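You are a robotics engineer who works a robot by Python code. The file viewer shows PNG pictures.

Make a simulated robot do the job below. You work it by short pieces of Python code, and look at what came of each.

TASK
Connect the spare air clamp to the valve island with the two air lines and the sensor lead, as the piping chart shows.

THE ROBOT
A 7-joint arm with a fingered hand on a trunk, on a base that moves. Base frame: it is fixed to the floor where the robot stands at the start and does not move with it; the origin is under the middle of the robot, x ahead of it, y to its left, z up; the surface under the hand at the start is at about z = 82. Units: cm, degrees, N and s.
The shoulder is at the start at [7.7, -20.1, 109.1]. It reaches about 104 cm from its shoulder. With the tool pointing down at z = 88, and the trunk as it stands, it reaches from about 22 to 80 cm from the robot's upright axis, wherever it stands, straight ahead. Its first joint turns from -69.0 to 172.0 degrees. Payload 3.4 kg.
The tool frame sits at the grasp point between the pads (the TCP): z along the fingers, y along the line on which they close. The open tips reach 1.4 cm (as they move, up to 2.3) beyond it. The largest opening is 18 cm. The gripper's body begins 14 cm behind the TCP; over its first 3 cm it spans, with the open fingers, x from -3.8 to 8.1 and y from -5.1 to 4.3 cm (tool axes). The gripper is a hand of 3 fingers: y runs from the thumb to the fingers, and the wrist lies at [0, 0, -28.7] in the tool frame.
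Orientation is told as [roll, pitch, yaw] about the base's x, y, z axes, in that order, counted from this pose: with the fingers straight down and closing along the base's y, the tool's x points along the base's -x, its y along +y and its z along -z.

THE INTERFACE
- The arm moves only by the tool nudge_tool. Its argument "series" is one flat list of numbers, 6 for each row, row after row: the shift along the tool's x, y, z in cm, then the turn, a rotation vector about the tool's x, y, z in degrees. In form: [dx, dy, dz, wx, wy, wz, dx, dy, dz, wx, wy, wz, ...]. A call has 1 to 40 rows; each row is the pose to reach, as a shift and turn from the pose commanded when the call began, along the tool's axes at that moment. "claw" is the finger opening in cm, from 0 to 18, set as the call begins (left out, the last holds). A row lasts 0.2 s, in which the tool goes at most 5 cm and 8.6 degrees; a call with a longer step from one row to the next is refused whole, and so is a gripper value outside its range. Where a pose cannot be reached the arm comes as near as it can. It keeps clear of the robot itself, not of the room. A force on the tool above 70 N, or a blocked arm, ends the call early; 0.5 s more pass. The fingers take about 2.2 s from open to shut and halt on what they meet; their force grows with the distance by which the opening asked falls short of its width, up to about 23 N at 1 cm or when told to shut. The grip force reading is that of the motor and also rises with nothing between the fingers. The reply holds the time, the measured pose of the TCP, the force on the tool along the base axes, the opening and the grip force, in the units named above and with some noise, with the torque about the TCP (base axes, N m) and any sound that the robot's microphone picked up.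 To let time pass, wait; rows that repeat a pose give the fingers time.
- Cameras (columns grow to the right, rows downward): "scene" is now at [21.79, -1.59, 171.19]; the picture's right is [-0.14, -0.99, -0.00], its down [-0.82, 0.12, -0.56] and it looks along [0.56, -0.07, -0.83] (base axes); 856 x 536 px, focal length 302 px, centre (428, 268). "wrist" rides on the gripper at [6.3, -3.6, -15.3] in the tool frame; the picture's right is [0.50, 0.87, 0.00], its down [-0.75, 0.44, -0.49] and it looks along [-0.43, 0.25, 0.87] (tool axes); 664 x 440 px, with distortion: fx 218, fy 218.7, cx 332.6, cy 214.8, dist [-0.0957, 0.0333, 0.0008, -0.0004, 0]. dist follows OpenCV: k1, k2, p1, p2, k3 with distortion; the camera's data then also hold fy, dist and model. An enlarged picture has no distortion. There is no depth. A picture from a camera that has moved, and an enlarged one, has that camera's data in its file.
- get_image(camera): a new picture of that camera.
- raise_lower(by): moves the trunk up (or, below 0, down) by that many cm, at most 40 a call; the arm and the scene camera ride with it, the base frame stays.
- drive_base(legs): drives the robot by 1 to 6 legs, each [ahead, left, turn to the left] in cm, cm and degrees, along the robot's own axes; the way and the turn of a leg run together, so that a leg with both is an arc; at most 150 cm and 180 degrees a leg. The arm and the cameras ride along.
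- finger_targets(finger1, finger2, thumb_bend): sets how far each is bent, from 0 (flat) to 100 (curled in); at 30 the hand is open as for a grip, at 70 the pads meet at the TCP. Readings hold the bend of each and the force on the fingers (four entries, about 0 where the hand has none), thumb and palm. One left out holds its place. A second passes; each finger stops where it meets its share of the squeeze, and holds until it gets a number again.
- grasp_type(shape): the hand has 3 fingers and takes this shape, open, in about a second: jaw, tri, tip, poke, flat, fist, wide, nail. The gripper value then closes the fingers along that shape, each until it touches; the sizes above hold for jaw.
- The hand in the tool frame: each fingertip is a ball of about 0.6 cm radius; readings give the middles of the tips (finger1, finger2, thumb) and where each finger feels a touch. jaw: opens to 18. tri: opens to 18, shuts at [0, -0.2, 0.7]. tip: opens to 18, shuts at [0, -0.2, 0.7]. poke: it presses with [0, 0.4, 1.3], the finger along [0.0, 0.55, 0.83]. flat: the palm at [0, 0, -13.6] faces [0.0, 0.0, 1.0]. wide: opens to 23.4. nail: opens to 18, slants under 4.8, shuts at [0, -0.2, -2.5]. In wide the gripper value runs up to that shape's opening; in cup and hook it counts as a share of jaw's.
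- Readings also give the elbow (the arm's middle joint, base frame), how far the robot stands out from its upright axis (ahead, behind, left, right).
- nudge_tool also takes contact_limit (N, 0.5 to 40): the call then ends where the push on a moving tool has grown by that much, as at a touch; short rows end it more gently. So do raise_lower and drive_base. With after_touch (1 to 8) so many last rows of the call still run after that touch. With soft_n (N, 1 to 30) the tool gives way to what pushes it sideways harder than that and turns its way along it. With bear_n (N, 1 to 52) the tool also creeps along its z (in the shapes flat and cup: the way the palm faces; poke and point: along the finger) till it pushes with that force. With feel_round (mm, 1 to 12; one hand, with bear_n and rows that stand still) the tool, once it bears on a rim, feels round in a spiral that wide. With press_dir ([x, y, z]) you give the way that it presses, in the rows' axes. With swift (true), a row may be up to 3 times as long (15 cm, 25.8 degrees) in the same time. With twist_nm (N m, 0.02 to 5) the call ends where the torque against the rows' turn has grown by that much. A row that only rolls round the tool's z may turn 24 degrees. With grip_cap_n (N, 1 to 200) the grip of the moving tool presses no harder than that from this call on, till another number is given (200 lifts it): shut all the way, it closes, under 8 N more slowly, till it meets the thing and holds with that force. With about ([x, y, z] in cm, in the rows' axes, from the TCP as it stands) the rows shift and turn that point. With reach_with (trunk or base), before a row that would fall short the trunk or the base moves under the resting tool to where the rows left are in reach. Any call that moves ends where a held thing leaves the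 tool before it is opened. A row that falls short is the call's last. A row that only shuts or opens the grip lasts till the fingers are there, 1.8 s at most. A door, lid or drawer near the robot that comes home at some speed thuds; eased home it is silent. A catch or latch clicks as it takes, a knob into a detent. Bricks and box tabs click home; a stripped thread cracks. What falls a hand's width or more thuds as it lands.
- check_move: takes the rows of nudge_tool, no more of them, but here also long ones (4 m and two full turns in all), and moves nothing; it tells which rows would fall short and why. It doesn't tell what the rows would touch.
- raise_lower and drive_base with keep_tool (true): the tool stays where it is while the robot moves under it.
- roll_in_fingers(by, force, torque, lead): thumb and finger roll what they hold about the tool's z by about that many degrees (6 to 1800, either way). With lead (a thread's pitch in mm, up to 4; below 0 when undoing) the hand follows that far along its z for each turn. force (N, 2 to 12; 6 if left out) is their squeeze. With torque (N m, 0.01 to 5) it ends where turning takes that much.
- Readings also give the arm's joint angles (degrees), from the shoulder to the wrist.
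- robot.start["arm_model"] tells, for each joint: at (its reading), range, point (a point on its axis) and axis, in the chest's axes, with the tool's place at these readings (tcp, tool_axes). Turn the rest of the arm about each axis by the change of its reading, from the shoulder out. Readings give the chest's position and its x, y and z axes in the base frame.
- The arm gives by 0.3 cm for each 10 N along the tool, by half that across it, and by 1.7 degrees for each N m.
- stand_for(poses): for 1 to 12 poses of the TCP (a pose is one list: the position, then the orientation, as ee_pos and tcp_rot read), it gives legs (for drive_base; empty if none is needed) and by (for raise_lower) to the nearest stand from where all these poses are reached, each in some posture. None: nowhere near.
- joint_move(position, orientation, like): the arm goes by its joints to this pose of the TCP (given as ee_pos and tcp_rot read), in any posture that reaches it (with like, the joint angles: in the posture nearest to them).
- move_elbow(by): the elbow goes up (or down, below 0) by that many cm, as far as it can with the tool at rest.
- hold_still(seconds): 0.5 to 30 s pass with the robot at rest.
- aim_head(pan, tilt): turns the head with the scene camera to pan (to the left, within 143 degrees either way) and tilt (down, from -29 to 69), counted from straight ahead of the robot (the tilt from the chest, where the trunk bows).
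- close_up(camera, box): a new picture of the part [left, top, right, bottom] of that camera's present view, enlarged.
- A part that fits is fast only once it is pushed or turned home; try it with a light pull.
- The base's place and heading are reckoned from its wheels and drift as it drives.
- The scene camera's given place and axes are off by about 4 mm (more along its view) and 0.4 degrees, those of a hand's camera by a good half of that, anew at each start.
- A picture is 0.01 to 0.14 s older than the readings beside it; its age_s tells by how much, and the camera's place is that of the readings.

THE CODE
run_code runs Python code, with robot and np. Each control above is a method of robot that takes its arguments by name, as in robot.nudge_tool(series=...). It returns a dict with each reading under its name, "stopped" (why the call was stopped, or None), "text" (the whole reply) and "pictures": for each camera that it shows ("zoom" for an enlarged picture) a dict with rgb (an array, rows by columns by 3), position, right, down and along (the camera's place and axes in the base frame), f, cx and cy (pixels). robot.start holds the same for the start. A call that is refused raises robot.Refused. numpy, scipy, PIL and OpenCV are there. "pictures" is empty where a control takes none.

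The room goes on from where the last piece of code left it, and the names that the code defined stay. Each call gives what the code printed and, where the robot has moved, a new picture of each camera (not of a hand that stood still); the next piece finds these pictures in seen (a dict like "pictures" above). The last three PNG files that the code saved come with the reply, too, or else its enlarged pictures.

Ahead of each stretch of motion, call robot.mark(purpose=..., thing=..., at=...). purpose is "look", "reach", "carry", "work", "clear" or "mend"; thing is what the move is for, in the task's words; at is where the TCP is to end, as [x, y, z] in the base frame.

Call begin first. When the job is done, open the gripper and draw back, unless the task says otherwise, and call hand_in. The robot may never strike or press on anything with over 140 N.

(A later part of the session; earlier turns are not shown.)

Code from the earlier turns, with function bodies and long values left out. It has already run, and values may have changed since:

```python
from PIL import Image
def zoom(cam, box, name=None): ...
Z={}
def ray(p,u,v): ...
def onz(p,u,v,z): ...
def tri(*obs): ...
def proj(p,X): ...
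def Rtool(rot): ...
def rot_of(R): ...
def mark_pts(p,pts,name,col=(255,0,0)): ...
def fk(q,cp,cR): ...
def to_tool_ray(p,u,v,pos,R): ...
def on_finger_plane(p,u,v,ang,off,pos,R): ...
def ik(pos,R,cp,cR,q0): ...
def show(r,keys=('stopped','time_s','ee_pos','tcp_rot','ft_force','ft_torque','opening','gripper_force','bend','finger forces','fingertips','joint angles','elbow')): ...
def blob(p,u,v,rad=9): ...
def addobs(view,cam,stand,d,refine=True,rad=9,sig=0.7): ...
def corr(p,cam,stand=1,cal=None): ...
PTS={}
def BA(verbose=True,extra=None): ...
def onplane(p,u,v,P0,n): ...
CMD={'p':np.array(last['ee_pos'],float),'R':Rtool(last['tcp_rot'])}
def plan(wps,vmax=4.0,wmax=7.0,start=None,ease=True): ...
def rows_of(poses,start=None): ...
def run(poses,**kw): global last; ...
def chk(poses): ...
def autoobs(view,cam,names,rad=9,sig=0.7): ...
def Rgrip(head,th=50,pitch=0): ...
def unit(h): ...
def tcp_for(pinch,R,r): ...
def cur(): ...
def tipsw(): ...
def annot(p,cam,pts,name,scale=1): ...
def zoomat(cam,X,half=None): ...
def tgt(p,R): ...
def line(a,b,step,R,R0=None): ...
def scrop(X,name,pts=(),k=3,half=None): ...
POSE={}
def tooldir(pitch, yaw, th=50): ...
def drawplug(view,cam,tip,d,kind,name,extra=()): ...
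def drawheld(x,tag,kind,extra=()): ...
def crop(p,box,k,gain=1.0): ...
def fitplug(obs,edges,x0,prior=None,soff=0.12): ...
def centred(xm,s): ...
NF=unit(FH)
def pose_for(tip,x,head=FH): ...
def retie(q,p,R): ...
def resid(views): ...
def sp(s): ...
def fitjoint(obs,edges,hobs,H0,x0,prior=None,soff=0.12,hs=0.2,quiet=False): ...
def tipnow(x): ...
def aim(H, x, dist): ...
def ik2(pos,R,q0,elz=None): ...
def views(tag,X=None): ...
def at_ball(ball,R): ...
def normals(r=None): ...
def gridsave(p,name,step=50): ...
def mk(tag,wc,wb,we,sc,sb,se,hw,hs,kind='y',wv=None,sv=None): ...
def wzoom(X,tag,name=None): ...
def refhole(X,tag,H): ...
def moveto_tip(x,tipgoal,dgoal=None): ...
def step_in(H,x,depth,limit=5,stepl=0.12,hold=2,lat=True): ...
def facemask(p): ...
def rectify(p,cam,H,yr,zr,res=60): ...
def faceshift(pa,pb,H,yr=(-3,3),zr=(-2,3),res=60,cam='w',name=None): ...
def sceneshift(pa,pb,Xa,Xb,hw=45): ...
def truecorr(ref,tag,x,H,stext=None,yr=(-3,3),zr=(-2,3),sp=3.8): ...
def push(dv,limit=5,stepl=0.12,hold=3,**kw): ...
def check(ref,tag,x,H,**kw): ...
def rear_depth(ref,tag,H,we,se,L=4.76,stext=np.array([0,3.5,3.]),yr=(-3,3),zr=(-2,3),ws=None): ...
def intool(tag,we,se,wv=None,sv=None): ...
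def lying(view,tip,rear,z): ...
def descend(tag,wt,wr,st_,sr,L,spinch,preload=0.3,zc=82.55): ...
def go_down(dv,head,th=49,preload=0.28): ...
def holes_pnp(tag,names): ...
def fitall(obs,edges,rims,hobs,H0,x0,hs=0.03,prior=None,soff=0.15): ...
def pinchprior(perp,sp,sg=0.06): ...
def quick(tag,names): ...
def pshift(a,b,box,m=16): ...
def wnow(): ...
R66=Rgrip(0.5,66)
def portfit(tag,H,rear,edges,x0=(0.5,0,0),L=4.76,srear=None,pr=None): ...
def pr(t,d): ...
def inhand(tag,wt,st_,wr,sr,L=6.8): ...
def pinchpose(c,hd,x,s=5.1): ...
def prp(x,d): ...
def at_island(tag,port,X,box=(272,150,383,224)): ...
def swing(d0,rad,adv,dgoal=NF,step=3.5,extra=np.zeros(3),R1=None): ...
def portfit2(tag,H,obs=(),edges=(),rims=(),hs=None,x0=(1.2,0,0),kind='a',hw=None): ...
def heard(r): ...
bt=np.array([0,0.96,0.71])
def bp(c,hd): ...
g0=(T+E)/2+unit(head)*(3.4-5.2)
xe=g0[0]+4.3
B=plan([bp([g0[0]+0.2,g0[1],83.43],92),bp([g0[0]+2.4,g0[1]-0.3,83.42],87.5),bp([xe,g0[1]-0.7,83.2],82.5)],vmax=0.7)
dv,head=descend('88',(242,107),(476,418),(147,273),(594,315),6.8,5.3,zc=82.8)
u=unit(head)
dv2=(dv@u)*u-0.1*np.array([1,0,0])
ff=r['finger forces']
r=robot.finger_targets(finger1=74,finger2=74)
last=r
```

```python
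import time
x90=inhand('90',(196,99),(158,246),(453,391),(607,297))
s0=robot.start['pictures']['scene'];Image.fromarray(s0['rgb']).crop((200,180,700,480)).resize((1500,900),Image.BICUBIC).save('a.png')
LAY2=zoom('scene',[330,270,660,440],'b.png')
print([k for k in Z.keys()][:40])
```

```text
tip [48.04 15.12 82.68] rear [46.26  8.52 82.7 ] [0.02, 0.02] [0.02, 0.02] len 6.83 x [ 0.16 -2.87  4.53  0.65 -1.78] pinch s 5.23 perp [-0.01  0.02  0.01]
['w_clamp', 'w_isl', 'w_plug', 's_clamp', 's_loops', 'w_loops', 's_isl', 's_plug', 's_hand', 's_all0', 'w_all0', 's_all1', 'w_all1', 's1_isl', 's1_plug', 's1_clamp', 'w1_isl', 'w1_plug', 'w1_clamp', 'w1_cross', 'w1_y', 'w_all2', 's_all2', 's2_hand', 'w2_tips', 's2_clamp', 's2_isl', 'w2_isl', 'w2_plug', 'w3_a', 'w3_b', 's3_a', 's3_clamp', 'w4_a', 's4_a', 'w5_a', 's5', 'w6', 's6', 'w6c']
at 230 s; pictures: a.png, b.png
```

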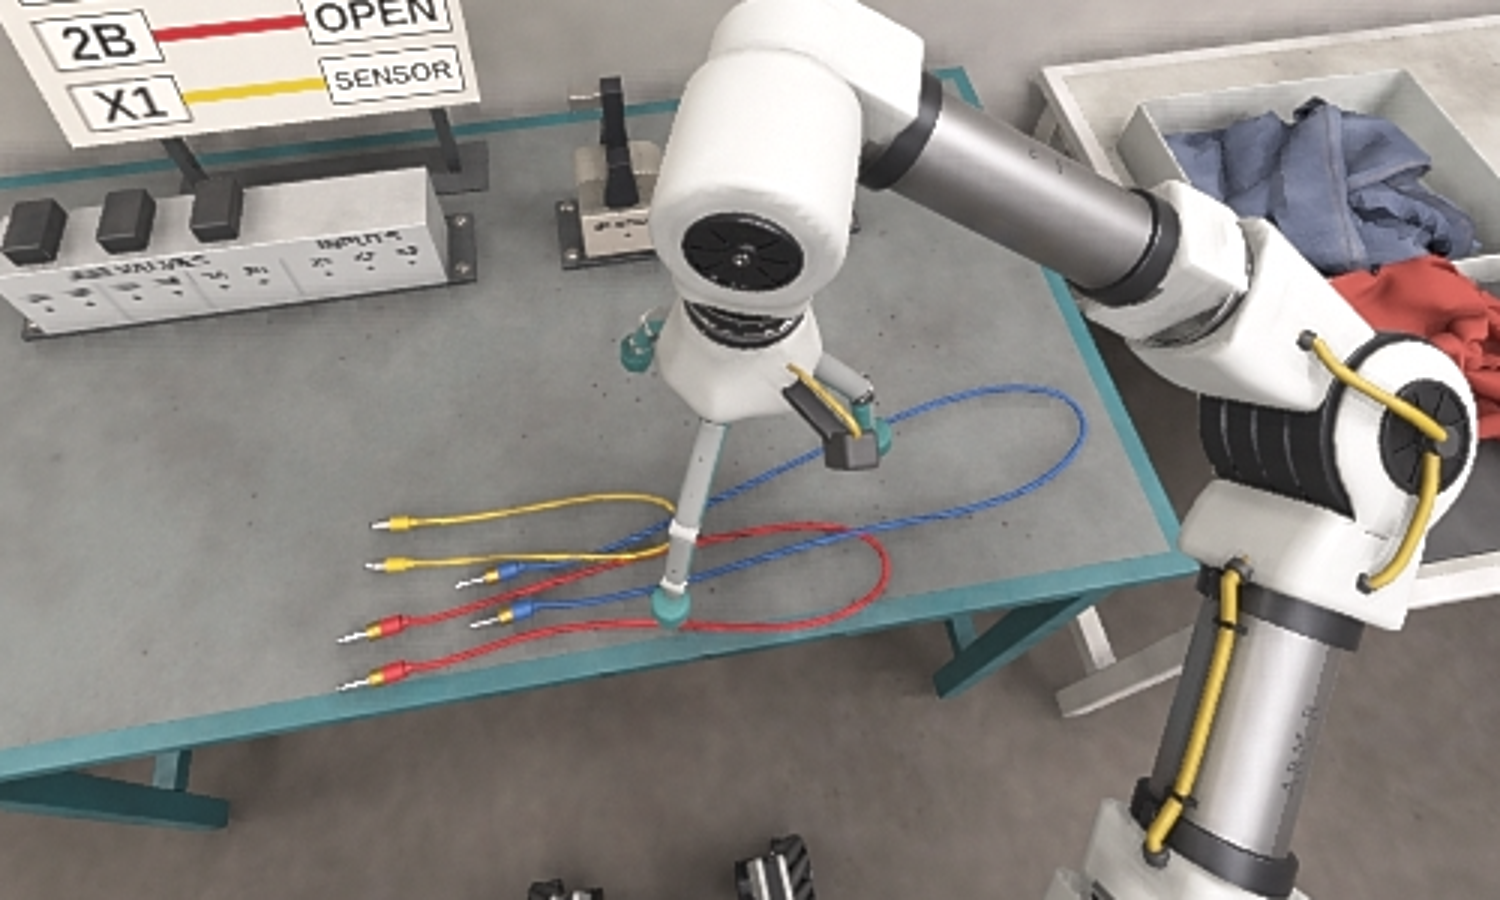

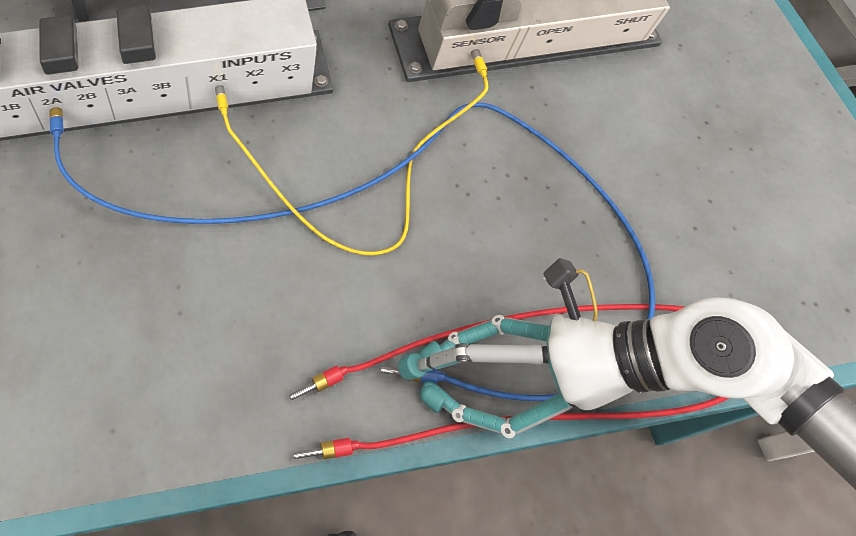

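```python
bm=np.array([0.0,0.55,0.55])
def cp(c,hd,th): 
    R_=Rgrip(hd,th);return (np.array(c,float)-R_@bm,R_)
W1=[cp([47.3,9.8,84.8],76,50),cp([50,6,92],69,56),cp([55.5,-5,99],48,64)]
W2=[cp([63,-20,100.5],12,66),cp([70.5,-28,95],-8,66),cp([75.5,-25,88],-12,66)]
ps=plan(W1+W2,vmax=3.0,wmax=6);print(len(ps));chk(ps)
for hd in (0.5,-12,-25):
  for th in (58,66):
    q=plan(W1+W2[:2]+[cp([78,-25.7,87.9],hd,th)],vmax=4,wmax=8);print(hd,th,robot.check_move(series=rows_of(q))['text'][:200])
scrop(np.array([70,-3,83]),'a.png',half=100,k=2);scrop(np.array([51,-18,82.5]),'b.png');print(PTS)
```

```text
24
every row is in reach
fingertips at the last pose, as now bent (base frame): [[75.2, -26.0, 88.1], [75.7, -23.6, 88.3], [77.0, -25.1, 91.0]]
0.5 58 every row is in reach
fingertips at the last pose, as now bent (base frame): [[78.0, -26.7, 88.0], [78.0, -24.3, 88.2], [79.9, -25.5, 90.7]]
0.5 66 every row is in reach
fingertips at the last pose, as now bent (base frame): [[78.0, -26.7, 88.0], [78.0, -24.3, 88.2], [79.5, -25.5, 90.9]]
-12 58 every row is in reach
fingertips at the last pose, as now bent (base frame): [[77.7, -26.7, 88.0], [78.2, -24.4, 88.2], [79.8, -25.9, 90.7]]
-12 66 every row is in reach
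fingertips at the last pose, as now bent (base frame): [[77.7, -26.7, 88.0], [78.2, -24.3, 88.2], [79.5, -25.8, 90.9]]
-25 58 every row is in reach
fingertips at the last pose, as now bent (base frame): [[77.5, -26.6, 88.0], [78.5, -24.4, 88.2], [79.7, -26.3, 90.7]]
-25 66 every row is in reach
fingertips at the last pose, as now bent (base frame): [[77.5, -26.6, 88.0], [78.5, -24.4, 88.2], [79.4, -26.2, 90.9]]
{'1A': array([82.05, 56.89, 87.71]), '1B': array([82.09, 52.69, 87.71]), '2A': array([82.14, 47.88, 87.71]), '2B': array([82.18, 43.68, 87.7 ]), '3A': array([82.22, 38.87, 87.7 ]), '3B': array([82.26, 34.67, 87.68]), 'OPEN': array([ 82.61, -15.23,  87.82]), 'SENSOR': array([82.53, -5.23, 87.81]), 'X1': array([82.33, 27.77, 87.68]), 'X2': array([82.37, 23.25, 87.69]), 'X3': array([82.4 , 18.74, 87.71]), 'arm': array([ 87.17,  -3.98, 107.73]), 'b1t': array([47.96, 15.38, 82.74]), 'b2t': array([44.1 , 14.23, 82.68]), 'cBL': array([82.61, -0.32, 84.51]), 'cTL': array([83.38, -0.37, 91.51]), 'iBL': array([81.81, 59.43, 83.51]), 'iBR': array([82.45, 15.84, 83.21]), 'iTL': array([82.15, 59.63, 94.15]), 'iTR': array([82.54, 15.81, 94.15]), 'iTRb': array([90.41, 15.95, 94.02]), 'r1t': array([44.63, 26.2 , 82.55]), 'r2t': array([40.56, 25.83, 82.65]), 'sp1': array([58.69,  8.12, 84.35]), 'y1t': array([55.14, 23.72, 82.58]), 'y2t': array([51.15, 24.03, 82.53]), 'SHUT': array([ 82.68, -25.7 ,  87.87])}
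at 230 s; pictures: scene, wrist, a.png, b.png
```

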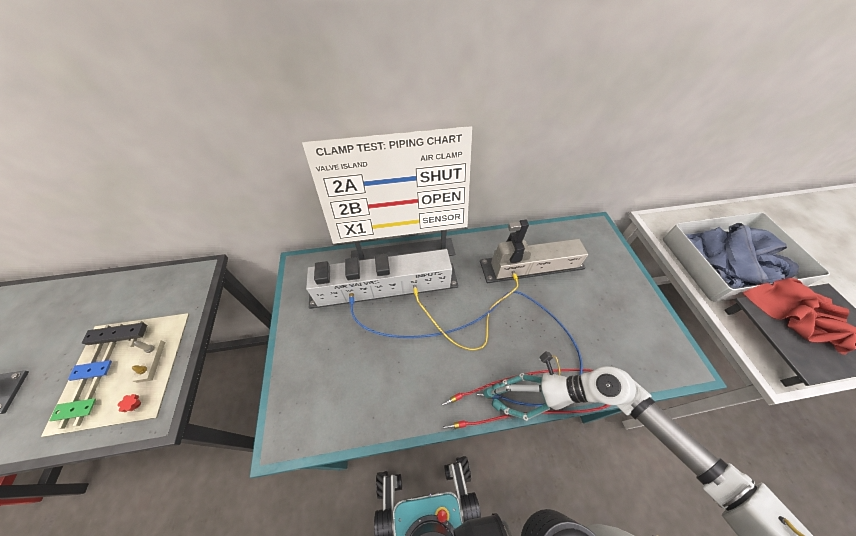

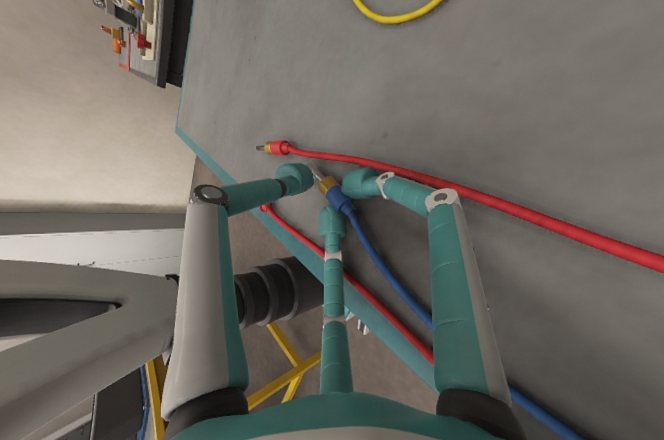

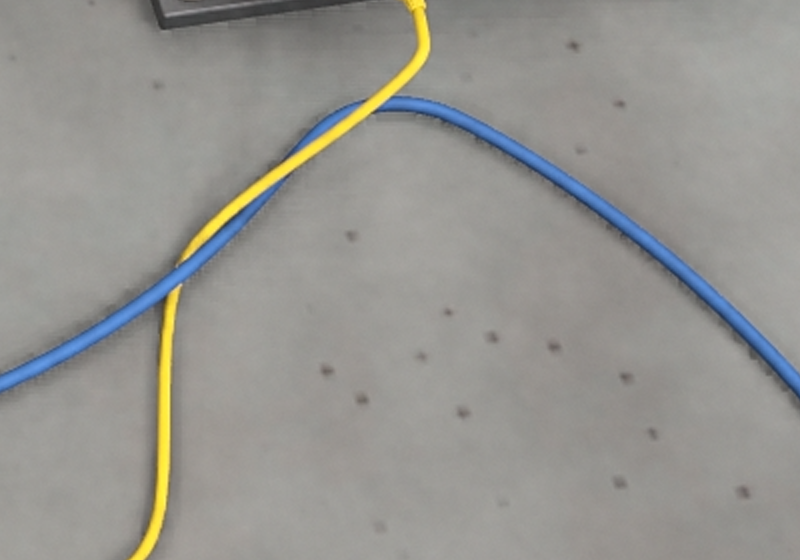

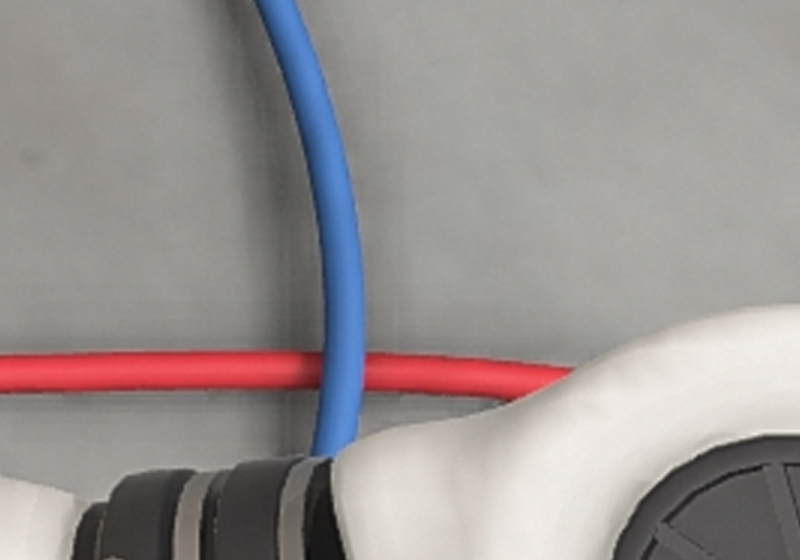

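```python
robot.mark(purpose='carry',thing='blue air line to SHUT',at=cp([76.8,-25.7,87.9],0.5,66)[0].tolist())
r=run(plan(W1,vmax=2.8,wmax=6));show(r,('stopped','time_s','ee_pos','ft_force','ft_torque','finger forces','fingertips'));normals()
views('91',cur()[0]+cur()[1]@np.array([0,-1,2]))
```

```text
stopped : None
time_s : 232.8
ee_pos : [55.13, -5.0, 99.66]
ft_force : [-0.3, 0.5, -0.3]
ft_torque : [0.02, -0.03, 0.0]
finger forces : [5.9, 5.9, 0.0, 0.0, 0.0, 0.0]
fingertips : [[1.15, 0.73, 0.57], [-1.19, 0.4, 0.5], [0.03, -2.67, 0.74]]
 offset (world) [-0.23  0.28  0.03]
 offset (world) [ 0.26 -0.28 -0.1 ]
at 233 s; pictures: scene, wrist, a.png, b.png
```

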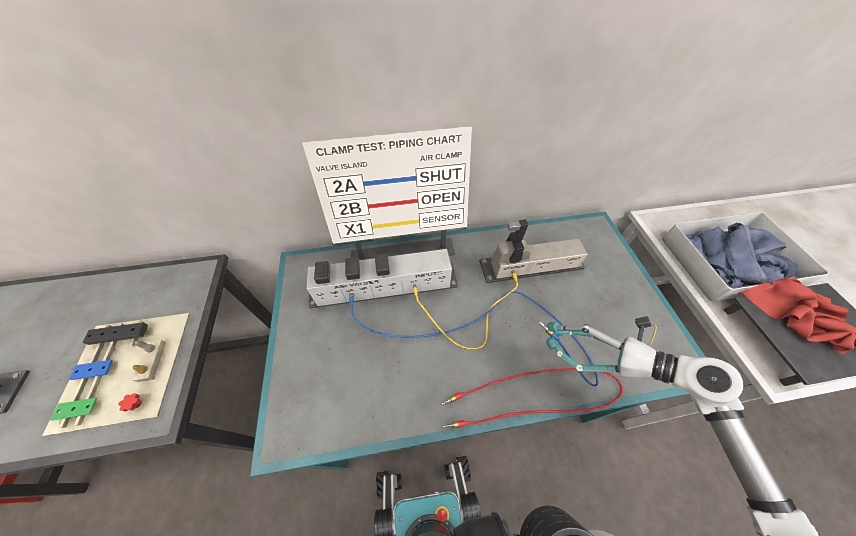

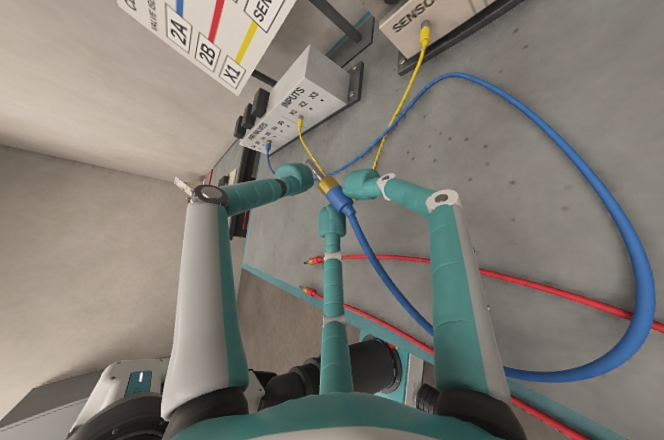

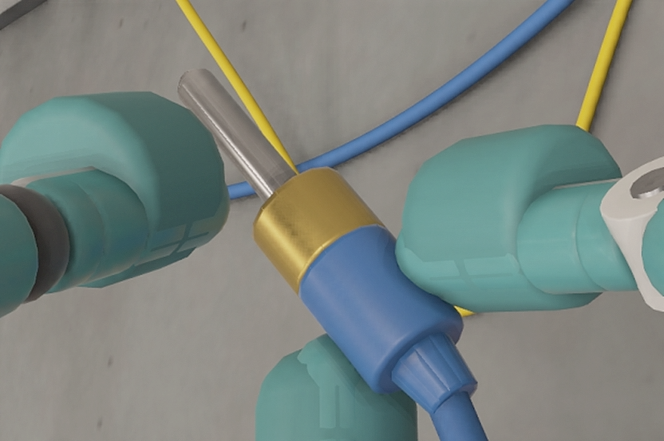

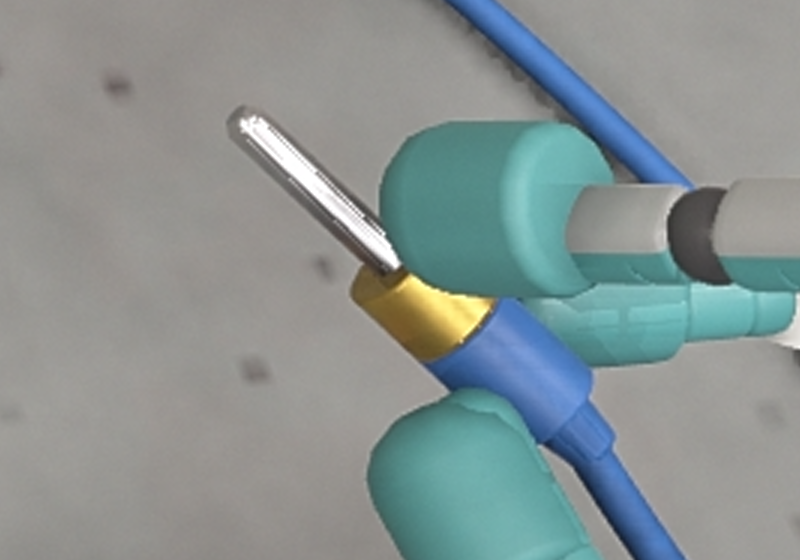

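```python
W2=[cp([61.5,-19,100.8],17,66),cp([67,-29,98],-3,66),cp([72.5,-29,92.0],-10,66)]
r=run(plan(W2,vmax=2.8,wmax=6));show(r,('stopped','time_s','ee_pos','ft_force','ft_torque','finger forces','fingertips','joint angles'));normals()
views('92',cur()[0]+cur()[1]@np.array([0,-1,2]))
```

```text
stopped : None
time_s : 236.3
ee_pos : [72.18, -28.9, 92.95]
ft_force : [-0.6, 0.5, -0.2]
ft_torque : [0.04, 0.0, -0.01]
finger forces : [6.1, 5.9, 0.0, 0.1, 0.0, 0.1]
fingertips : [[1.24, 1.01, 0.63], [-1.09, 0.22, 0.57], [0.03, -2.67, 0.74]]
joint angles : [73.1, 106.2, -72.8, 102.5, -110.3, 14.4, 27.1]
 offset (world) [0.15 0.38 0.18]
 offset (world) [-0.21 -0.37  0.02]
at 236 s; pictures: scene, wrist, a.png, b.png
```

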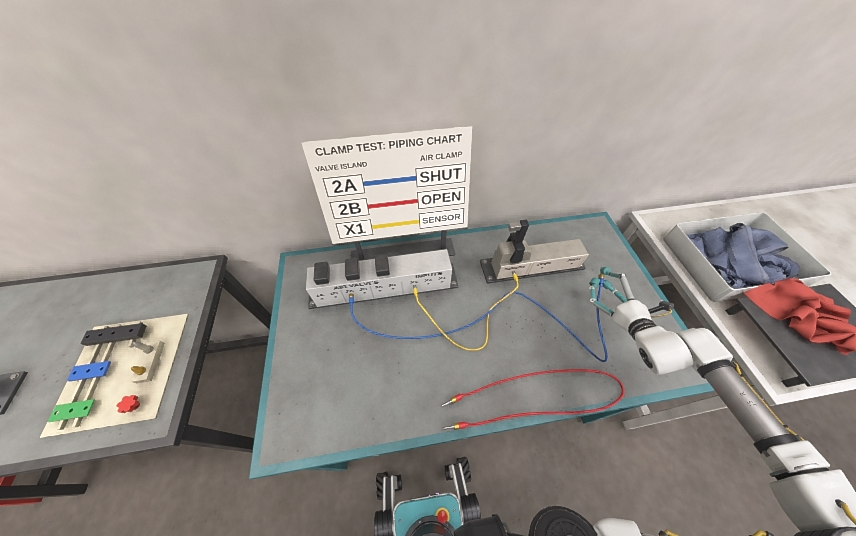

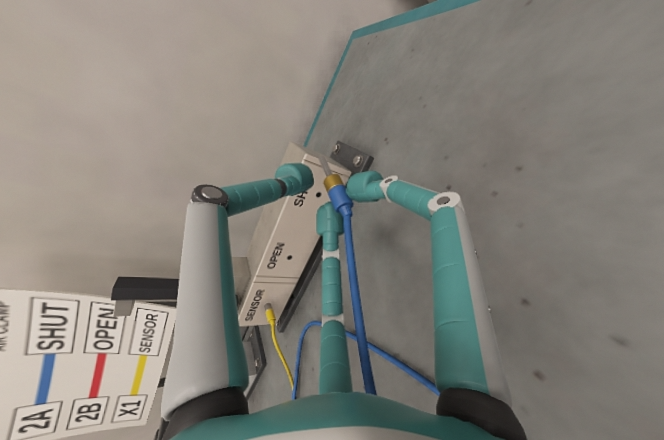

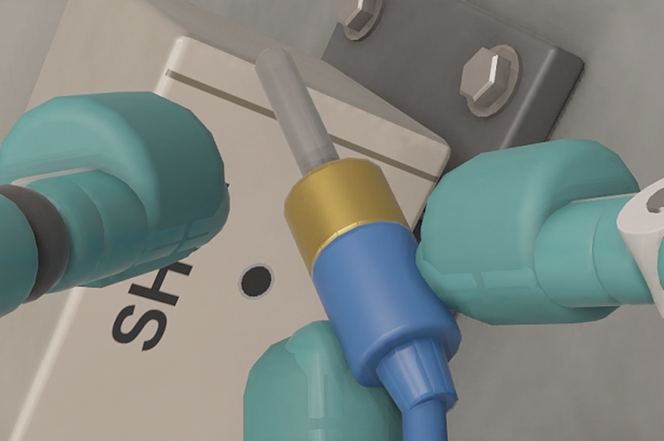

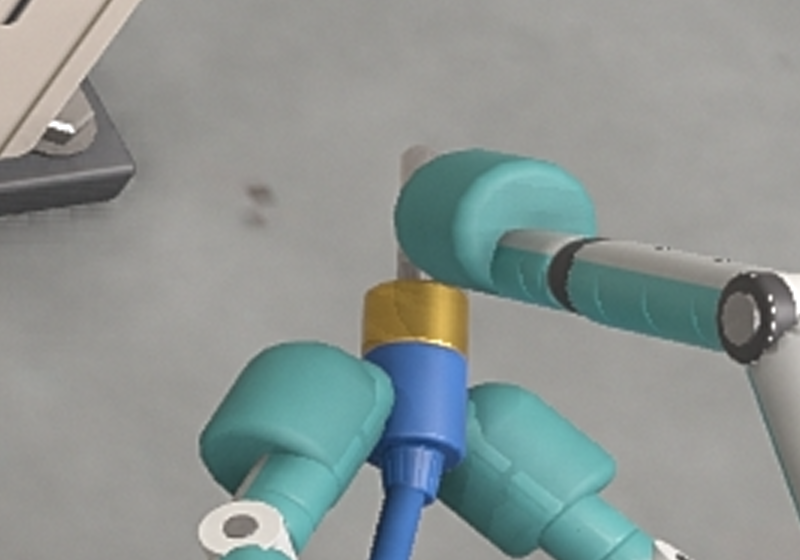

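```python
x92=inhand('92',(268,52),(416,150),(428,404),(408,490))
p,R=cur();d=R@tooldir(x92[3],x92[4]);print('world heading %.1f pitch %.1f'%(np.degrees(np.arctan2(d[1],d[0])),np.degrees(np.arcsin(d[2]))))
zs=scrop(PTS['SHUT'],'b.png');qs=corr(zs,'s');u0=proj(qs,PTS['SHUT']);us=blob(zs,*u0,30);uw=blob(Z['w92'],255,281,30);print(u0,us,uw)
HS,e=tri((corr(Z['w92'],'w'),uw[0]+.5,uw[1]+.5),(qs,us[0]+.5,us[1]+.5));print(HS,e,cur()[0]-CMD['p'])
```

```text
tip [ 77.05 -31.03  92.98] rear [ 71.07 -28.33  91.91] [0.17, 0.17] [0.07, 0.07] len 6.65 x [  1.28  -2.14   4.78  -6.6  -14.39] pinch s 5.14 perp [-0.06 -0.02  0.  ]
world heading -24.4 pitch 9.2
[400.07 280.08] (np.float64(400.65669280015646), np.float64(280.079220711989)) (np.float64(255.77351595918694), np.float64(280.98996339664336))
[ 82.73 -25.76  87.95] [0.12, 0.12] [-0.05  0.05  0.22]
at 236 s; pictures: b.png
```

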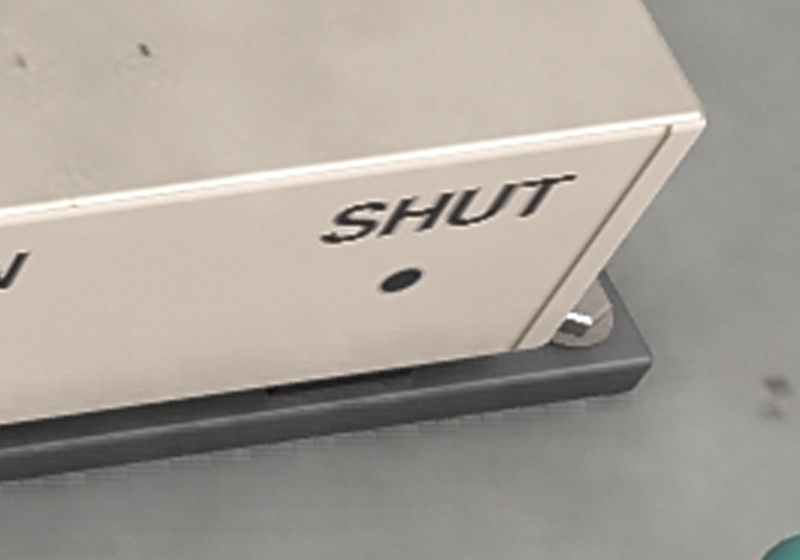

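```python
HSc=np.array([82.75,-25.78,87.78])
Rg=Rgrip(-4,64);xt=x92[:3]+np.array([0.25,0.05,-0.05])
g=(HSc-1.0*NF-Rg@xt,Rg);Rm=Rgrip(-6,65);m=(HSc-2.8*NF+[0,-1.2,1.3]-Rm@xt,Rm)
r=run(plan([m,g],vmax=1.8,wmax=5),contact_limit=4);show(r,('stopped','time_s','ee_pos','ft_force','ft_torque','finger forces','fingertips','joint angles'));normals()
def at_clamp(tag,X,box=(272,146,383,220)):
    POSE[tag]=cur();Z['s'+tag]=scrop(X,'b.png')
    Z['w'+tag]=retie(zoom('wrist',list(box)),*POSE[tag]);Z['w'+tag]['rgb']=(255*(Z['w'+tag]['rgb']/255.)**0.75).astype(np.uint8)
    Image.fromarray(Z['w'+tag]['rgb']).save('a.png')
at_clamp('93',HSc-3.5*NF)
```

```text
stopped : None
time_s : 241.1
ee_pos : [76.74, -23.85, 88.12]
ft_force : [0.4, 0.4, 0.4]
ft_torque : [-0.03, -0.02, 0.03]
finger forces : [6.0, 5.9, 0.1, 0.0, 0.0, 0.0]
fingertips : [[1.24, 1.01, 0.63], [-1.09, 0.22, 0.57], [0.03, -2.67, 0.74]]
joint angles : [71.2, 97.6, -73.1, 99.4, -111.0, 14.4, 24.2]
 offset (world) [0.13 0.47 0.16]
 offset (world) [-0.22 -0.39 -0.05]
at 241 s; pictures: scene, wrist, b.png, a.png
```

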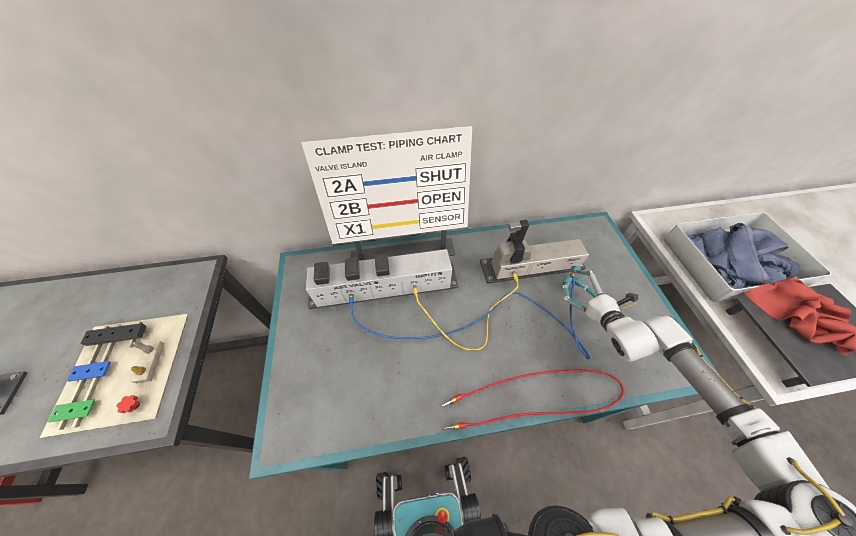

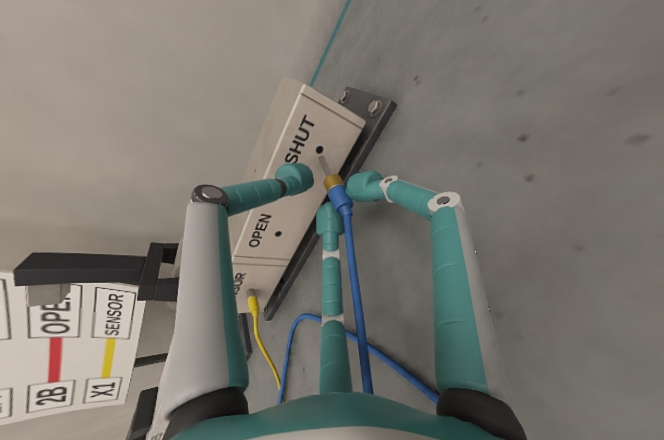

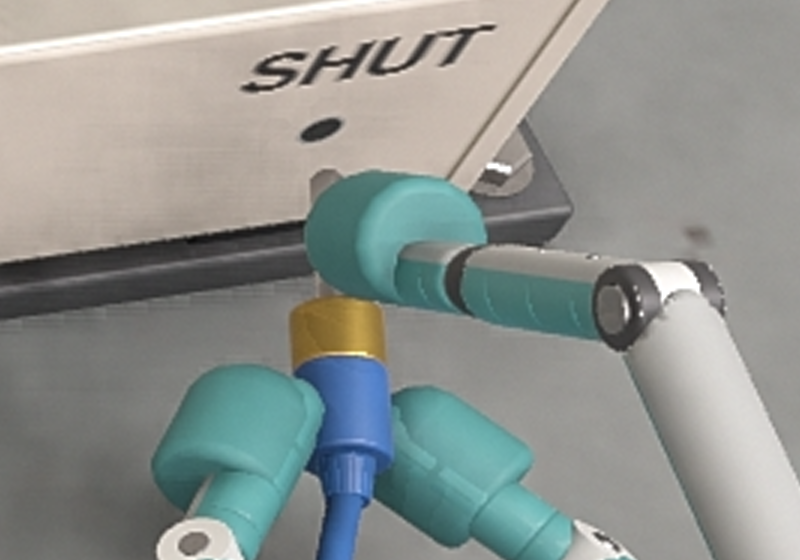

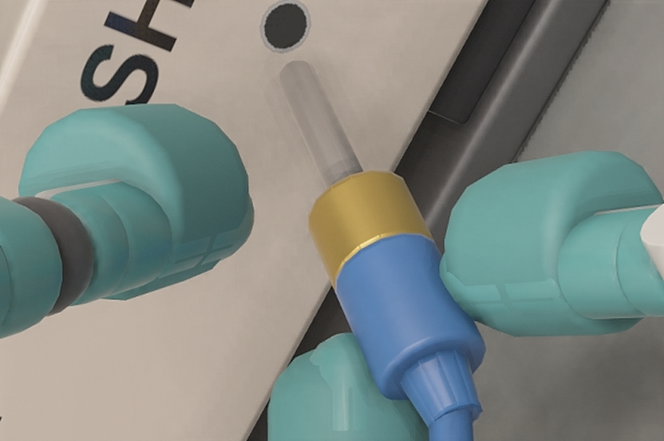

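```python
def tiphole(tag,wt,st_,wr,sr,wh,sh):
    qw,qs=corr(Z['w'+tag],'w'),corr(Z['s'+tag],'s')
    wh=blob(Z['w'+tag],*wh,24);sh=blob(Z['s'+tag],*sh,24)
    f=lambda a,b:tri((qw,a[0]+.5,a[1]+.5),(qs,b[0]+.5,b[1]+.5))
    (T,e1),(E,e2),(Hh,e3)=f(wt,st_),f(wr,sr),f(wh,sh);d=(T-E)/np.linalg.norm(T-E)
    print('tip',T,'hole',Hh,'diff',Hh-T,e1,e2,e3,'len %.2f heading %.1f pitch %.1f'%(np.linalg.norm(T-E),np.degrees(np.arctan2(d[1],d[0])),np.degrees(np.arcsin(d[2]))),np.round(wh),np.round(sh))
    return T,d,Hh
T,d,Hh=tiphole('93',(293,68),(324,174),(452,417),(350,488),(286,25),(321,129))
e=Hh-(T-0.3*d);lat=e-(e@NF)*NF;print(e,lat)
bm=np.array(last['fingertips'])[:2].mean(0);p,R=cur();rad=(T-0.3*d-(p+R@bm))@d;print('rad',rad)
if np.linalg.norm(lat)<0.7 and 0.8<e@NF<2:
    c0=CMD['p'].copy();Rc=CMD['R']
    ps=[(c0+lat*.7+0.35*(e@NF)*NF,Rc),(c0+lat+(e@NF-0.5)*NF,Rc),(c0+e-0.25*NF,Rc),(c0+e,Rc),(c0+e+0.18*NF,Rc),(c0+e+0.3*NF+0.08*d,Rc)];ps+=[ps[-1]]
    robot.mark(purpose='work',thing='blue air line into SHUT',at=(Hh-2.6*NF+[0,0,.6]).tolist())
    r=run(ps);show(r,('stopped','time_s','ee_pos','mean force','ft_force','finger forces','fingertips'))
    at_clamp('94',HSc-3.0*NF)
```

```text
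tip [ 81.79 -25.43  87.93] hole [ 82.77 -25.82  87.86] diff [ 0.98 -0.38 -0.07] [0.14, 0.14] [0.02, 0.02] [0.11, 0.11] len 6.60 heading -18.0 pitch 6.6 [285.  26.] [321. 130.]
[ 1.26 -0.48 -0.03] [ 0.   -0.49 -0.03]
rad 4.753925481624318
stopped : None
time_s : 242.5
ee_pos : [78.27, -24.25, 88.05]
ft_force : [-1.2, 1.8, -0.4]
finger forces : [6.1, 5.9, 0.0, 0.0, 0.0, 0.0]
fingertips : [[1.09, 1.01, 0.62], [-1.09, 0.22, 0.57], [0.03, -2.67, 0.74]]
at 243 s; pictures: scene, wrist, b.png, a.png
```

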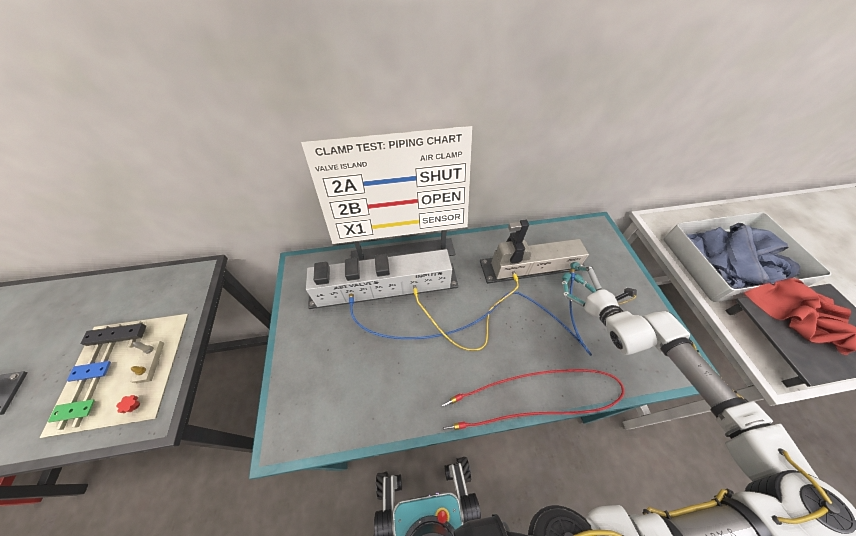

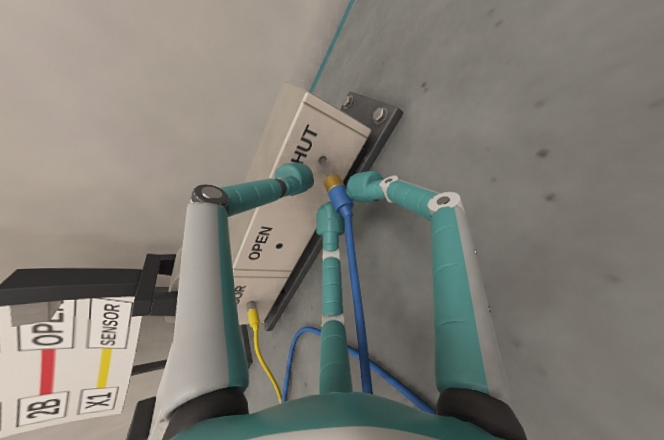

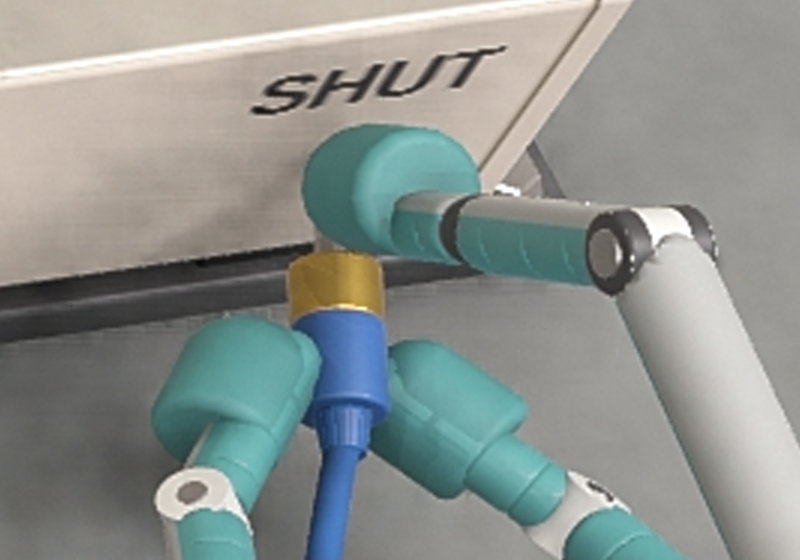

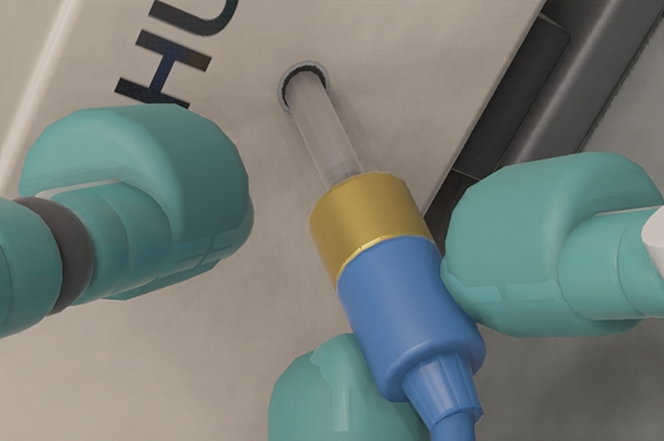

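```python
ps=swing(d,4.4,0.62,R1=R66,step=3.5);l=ps[-1];ps+=[(l[0]+0.15*NF+[0,0,.03],l[1]),(l[0]+0.3*NF+[0,0,.06],l[1])];ps+=[ps[-1]]*2
r=run(ps);show(r,('stopped','time_s','ee_pos','mean force','ft_torque','finger forces','fingertips'));normals()
at_clamp('95',HSc-2.5*NF);print(tipsw(),cur()[0]-CMD['p'])
```

```text
stopped : None
time_s : 244.6
ee_pos : [78.68, -25.73, 88.62]
mean force : [-4.61, 1.23, 0.6]
ft_torque : [0.03, 0.07, 0.02]
finger forces : [5.6, 7.0, 0.0, 0.0, 0.1, 0.1]
fingertips : [[1.23, 1.04, 0.61], [-1.05, 0.24, 0.39], [0.03, -2.67, 0.74]]
 offset (world) [-0.    0.45  0.29]
 offset (world) [ 0.06 -0.38 -0.08]
[[ 78.83 -26.96  87.43]
 [ 78.93 -24.68  88.24]
 [ 80.43 -25.74  90.76]] [-0.31  0.07  0.11]
at 245 s; pictures: scene, wrist, b.png, a.png
```

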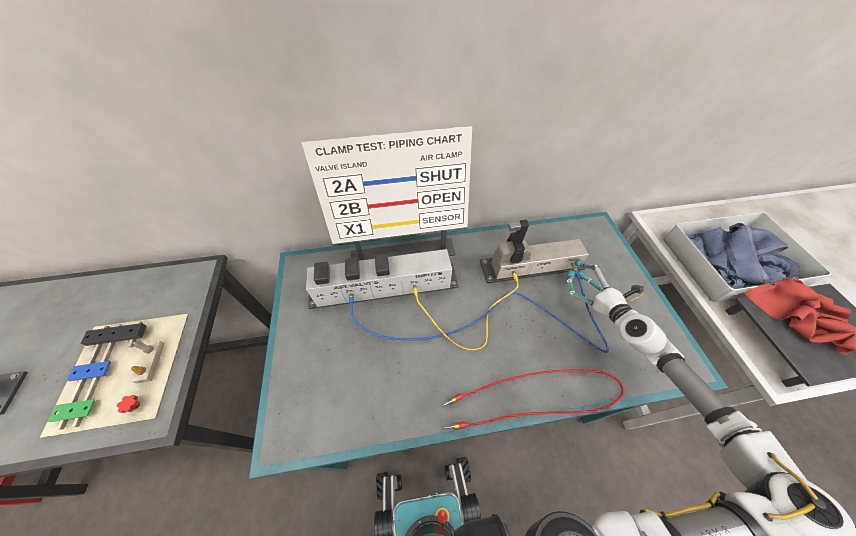

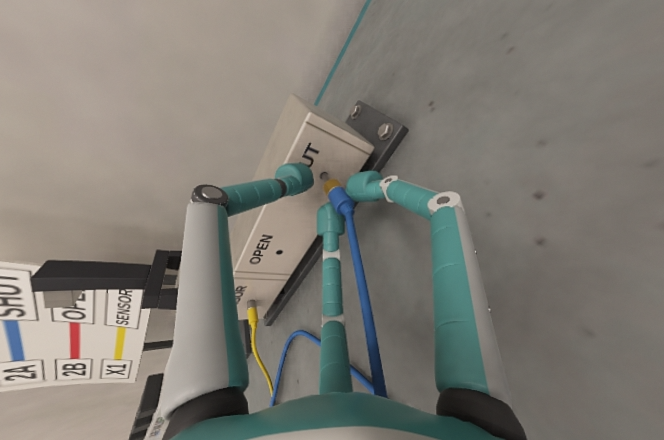

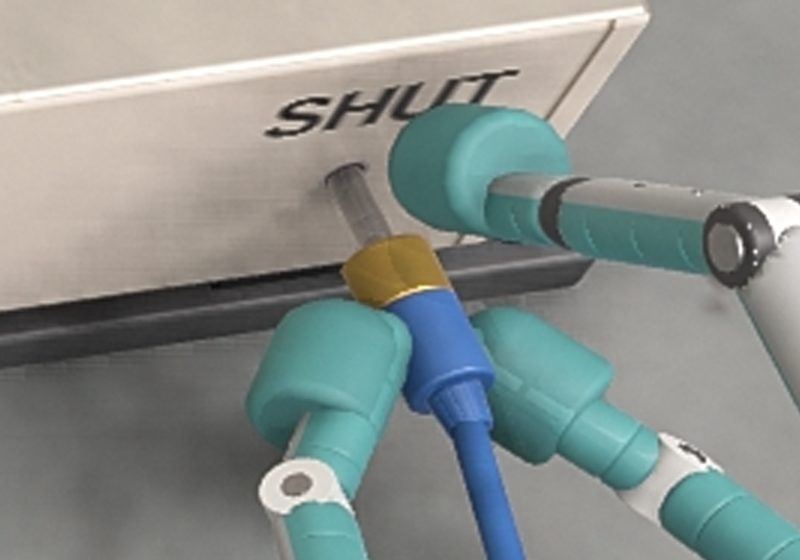

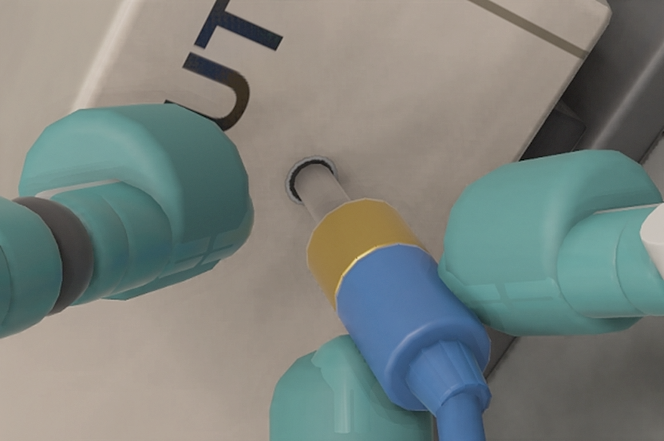

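```python
r=push(0.12*NF,limit=None,stepl=0.2,hold=0)
r=robot.finger_targets(finger1=63.5,finger2=63.5,thumb_bend=63.5);last=r;show(r,('ft_force','bend','finger forces','fingertips'))
r=push(-0.58*NF+[0,-0.07,-0.27],limit=None,stepl=0.35,hold=0)
at_clamp('96',HSc-2.5*NF);print(tipsw(),cur()[0]-CMD['p'])
```

```text
stopped None | F [-5.6, 0.2, 0.9] | fingers [5.9, 6.9, 0.0, 0.0, 0.1, 0.1] [[1.23, 1.04, 0.61], [-1.05, 0.24, 0.39], [0.03, -2.67, 0.74]]
ft_force : [0.4, 0.0, 0.1]
bend : [63.0, 63.0, 63.0]
finger forces : [0.0, 0.0, 0.0, 0.1, 0.0, 0.1]
fingertips : [[1.9, 1.08, 0.71], [-1.91, 1.08, 0.66], [-0.01, -2.23, 0.82]]
stopped None | F [-0.5, -0.1, 0.1] | fingers [0.0, 0.1, 0.0, 0.0, 0.0, 0.0] [[1.9, 1.08, 0.71], [-1.91, 1.08, 0.66], [-0.01, -2.23, 0.82]]
[[ 78.71 -27.56  86.73]
 [ 78.63 -23.75  86.75]
 [ 80.13 -25.64  89.71]] [-0.05  0.21 -0.24]
at 247 s; pictures: scene, wrist, b.png, a.png
```

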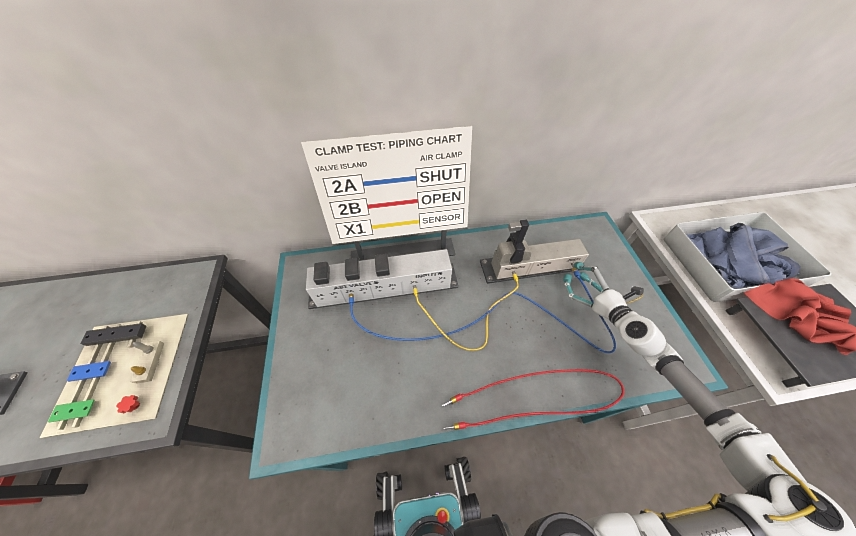

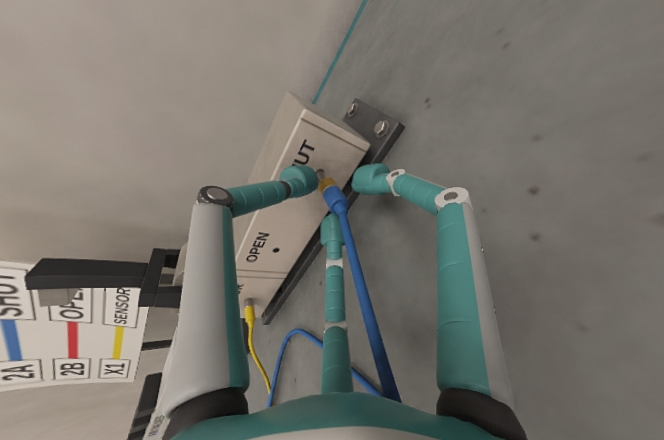

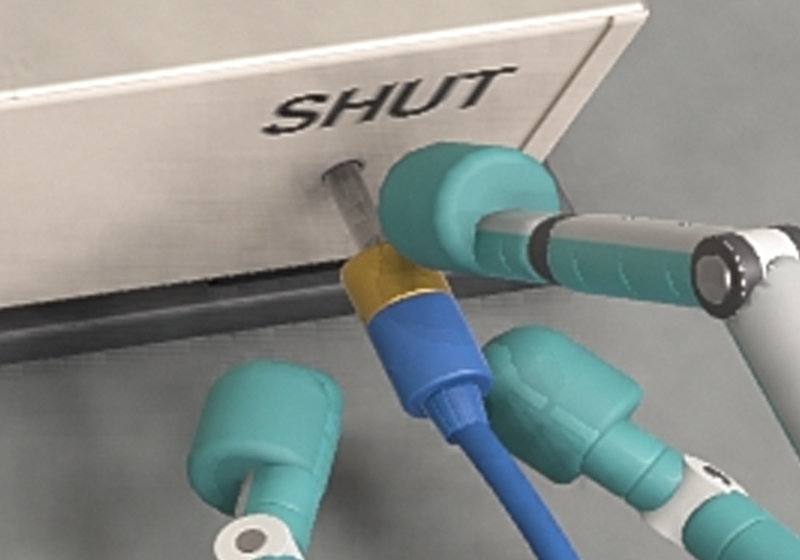

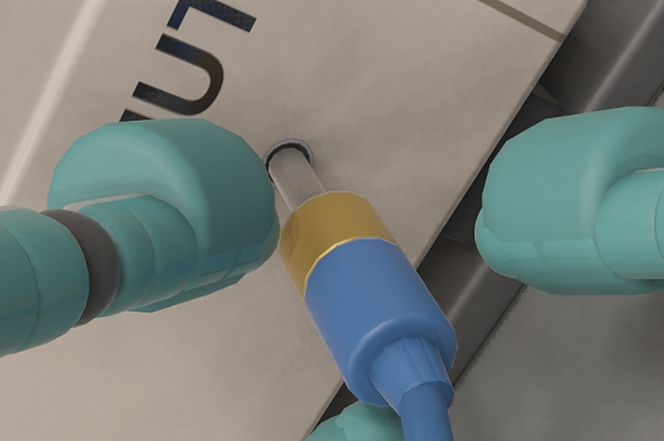

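```python
r=run([(CMD['p'],CMD['R'])]*4,claw=0);show(r,('mean force','ft_force','finger forces','fingertips','opening'));normals()
ff=r['finger forces'];F=np.array(r['ft_force'])
def home(F,dist=3.0):
    c0=CMD['p'].copy();Rc=CMD['R'];a=c0+1.0*NF+[0,0.05*F[1],0.25+0.05*F[2]];b=c0+dist*NF+[0,0.05*F[1],0.42+0.05*F[2]]
    ps=line(c0,a,0.25,Rc)+line(a,b,0.25,Rc)+[(b,Rc)]*2
    r=run(ps,contact_limit=24);show(r,('stopped','ee_pos','mean force','ft_force','finger forces','fingertips'));print(heard(r));return r
if min(ff[0],ff[1],ff[4])>10: r=home(F)
at_clamp('97',HSc-2.0*NF);print(tipsw(),cur()[0]-CMD['p'])
```

```text
mean force : [0.61, -0.34, 1.3]
ft_force : [0.3, -0.6, 2.7]
finger forces : [19.6, 19.6, 0.1, 0.0, 21.8, 0.1]
fingertips : [[1.04, 0.73, 0.66], [-1.08, 0.62, 0.69], [0.0, -0.91, 0.63]]
opening : 1.39
 offset (world) [0.01 0.3  0.17]
 offset (world) [-0.05 -0.43  0.14]
 offset (world) [-0.02  0.03 -0.23]
stopped : None
ee_pos : [80.92, -25.79, 88.58]
mean force : [-12.39, 0.83, -0.04]
ft_force : [-12.4, 1.6, 0.4]
finger forces : [24.1, 24.0, 0.1, 0.0, 19.2, 0.0]
fingertips : [[0.96, 0.79, 0.65], [-1.04, 0.68, 0.6], [0.0, -0.86, 0.47]]
['heard: snap']
[[ 81.21 -26.75  87.6 ]
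 [ 81.18 -24.75  87.71]
 [ 81.7  -25.78  89.18]] [-0.61  0.09 -0.21]
at 253 s; pictures: scene, wrist, b.png, a.png
```

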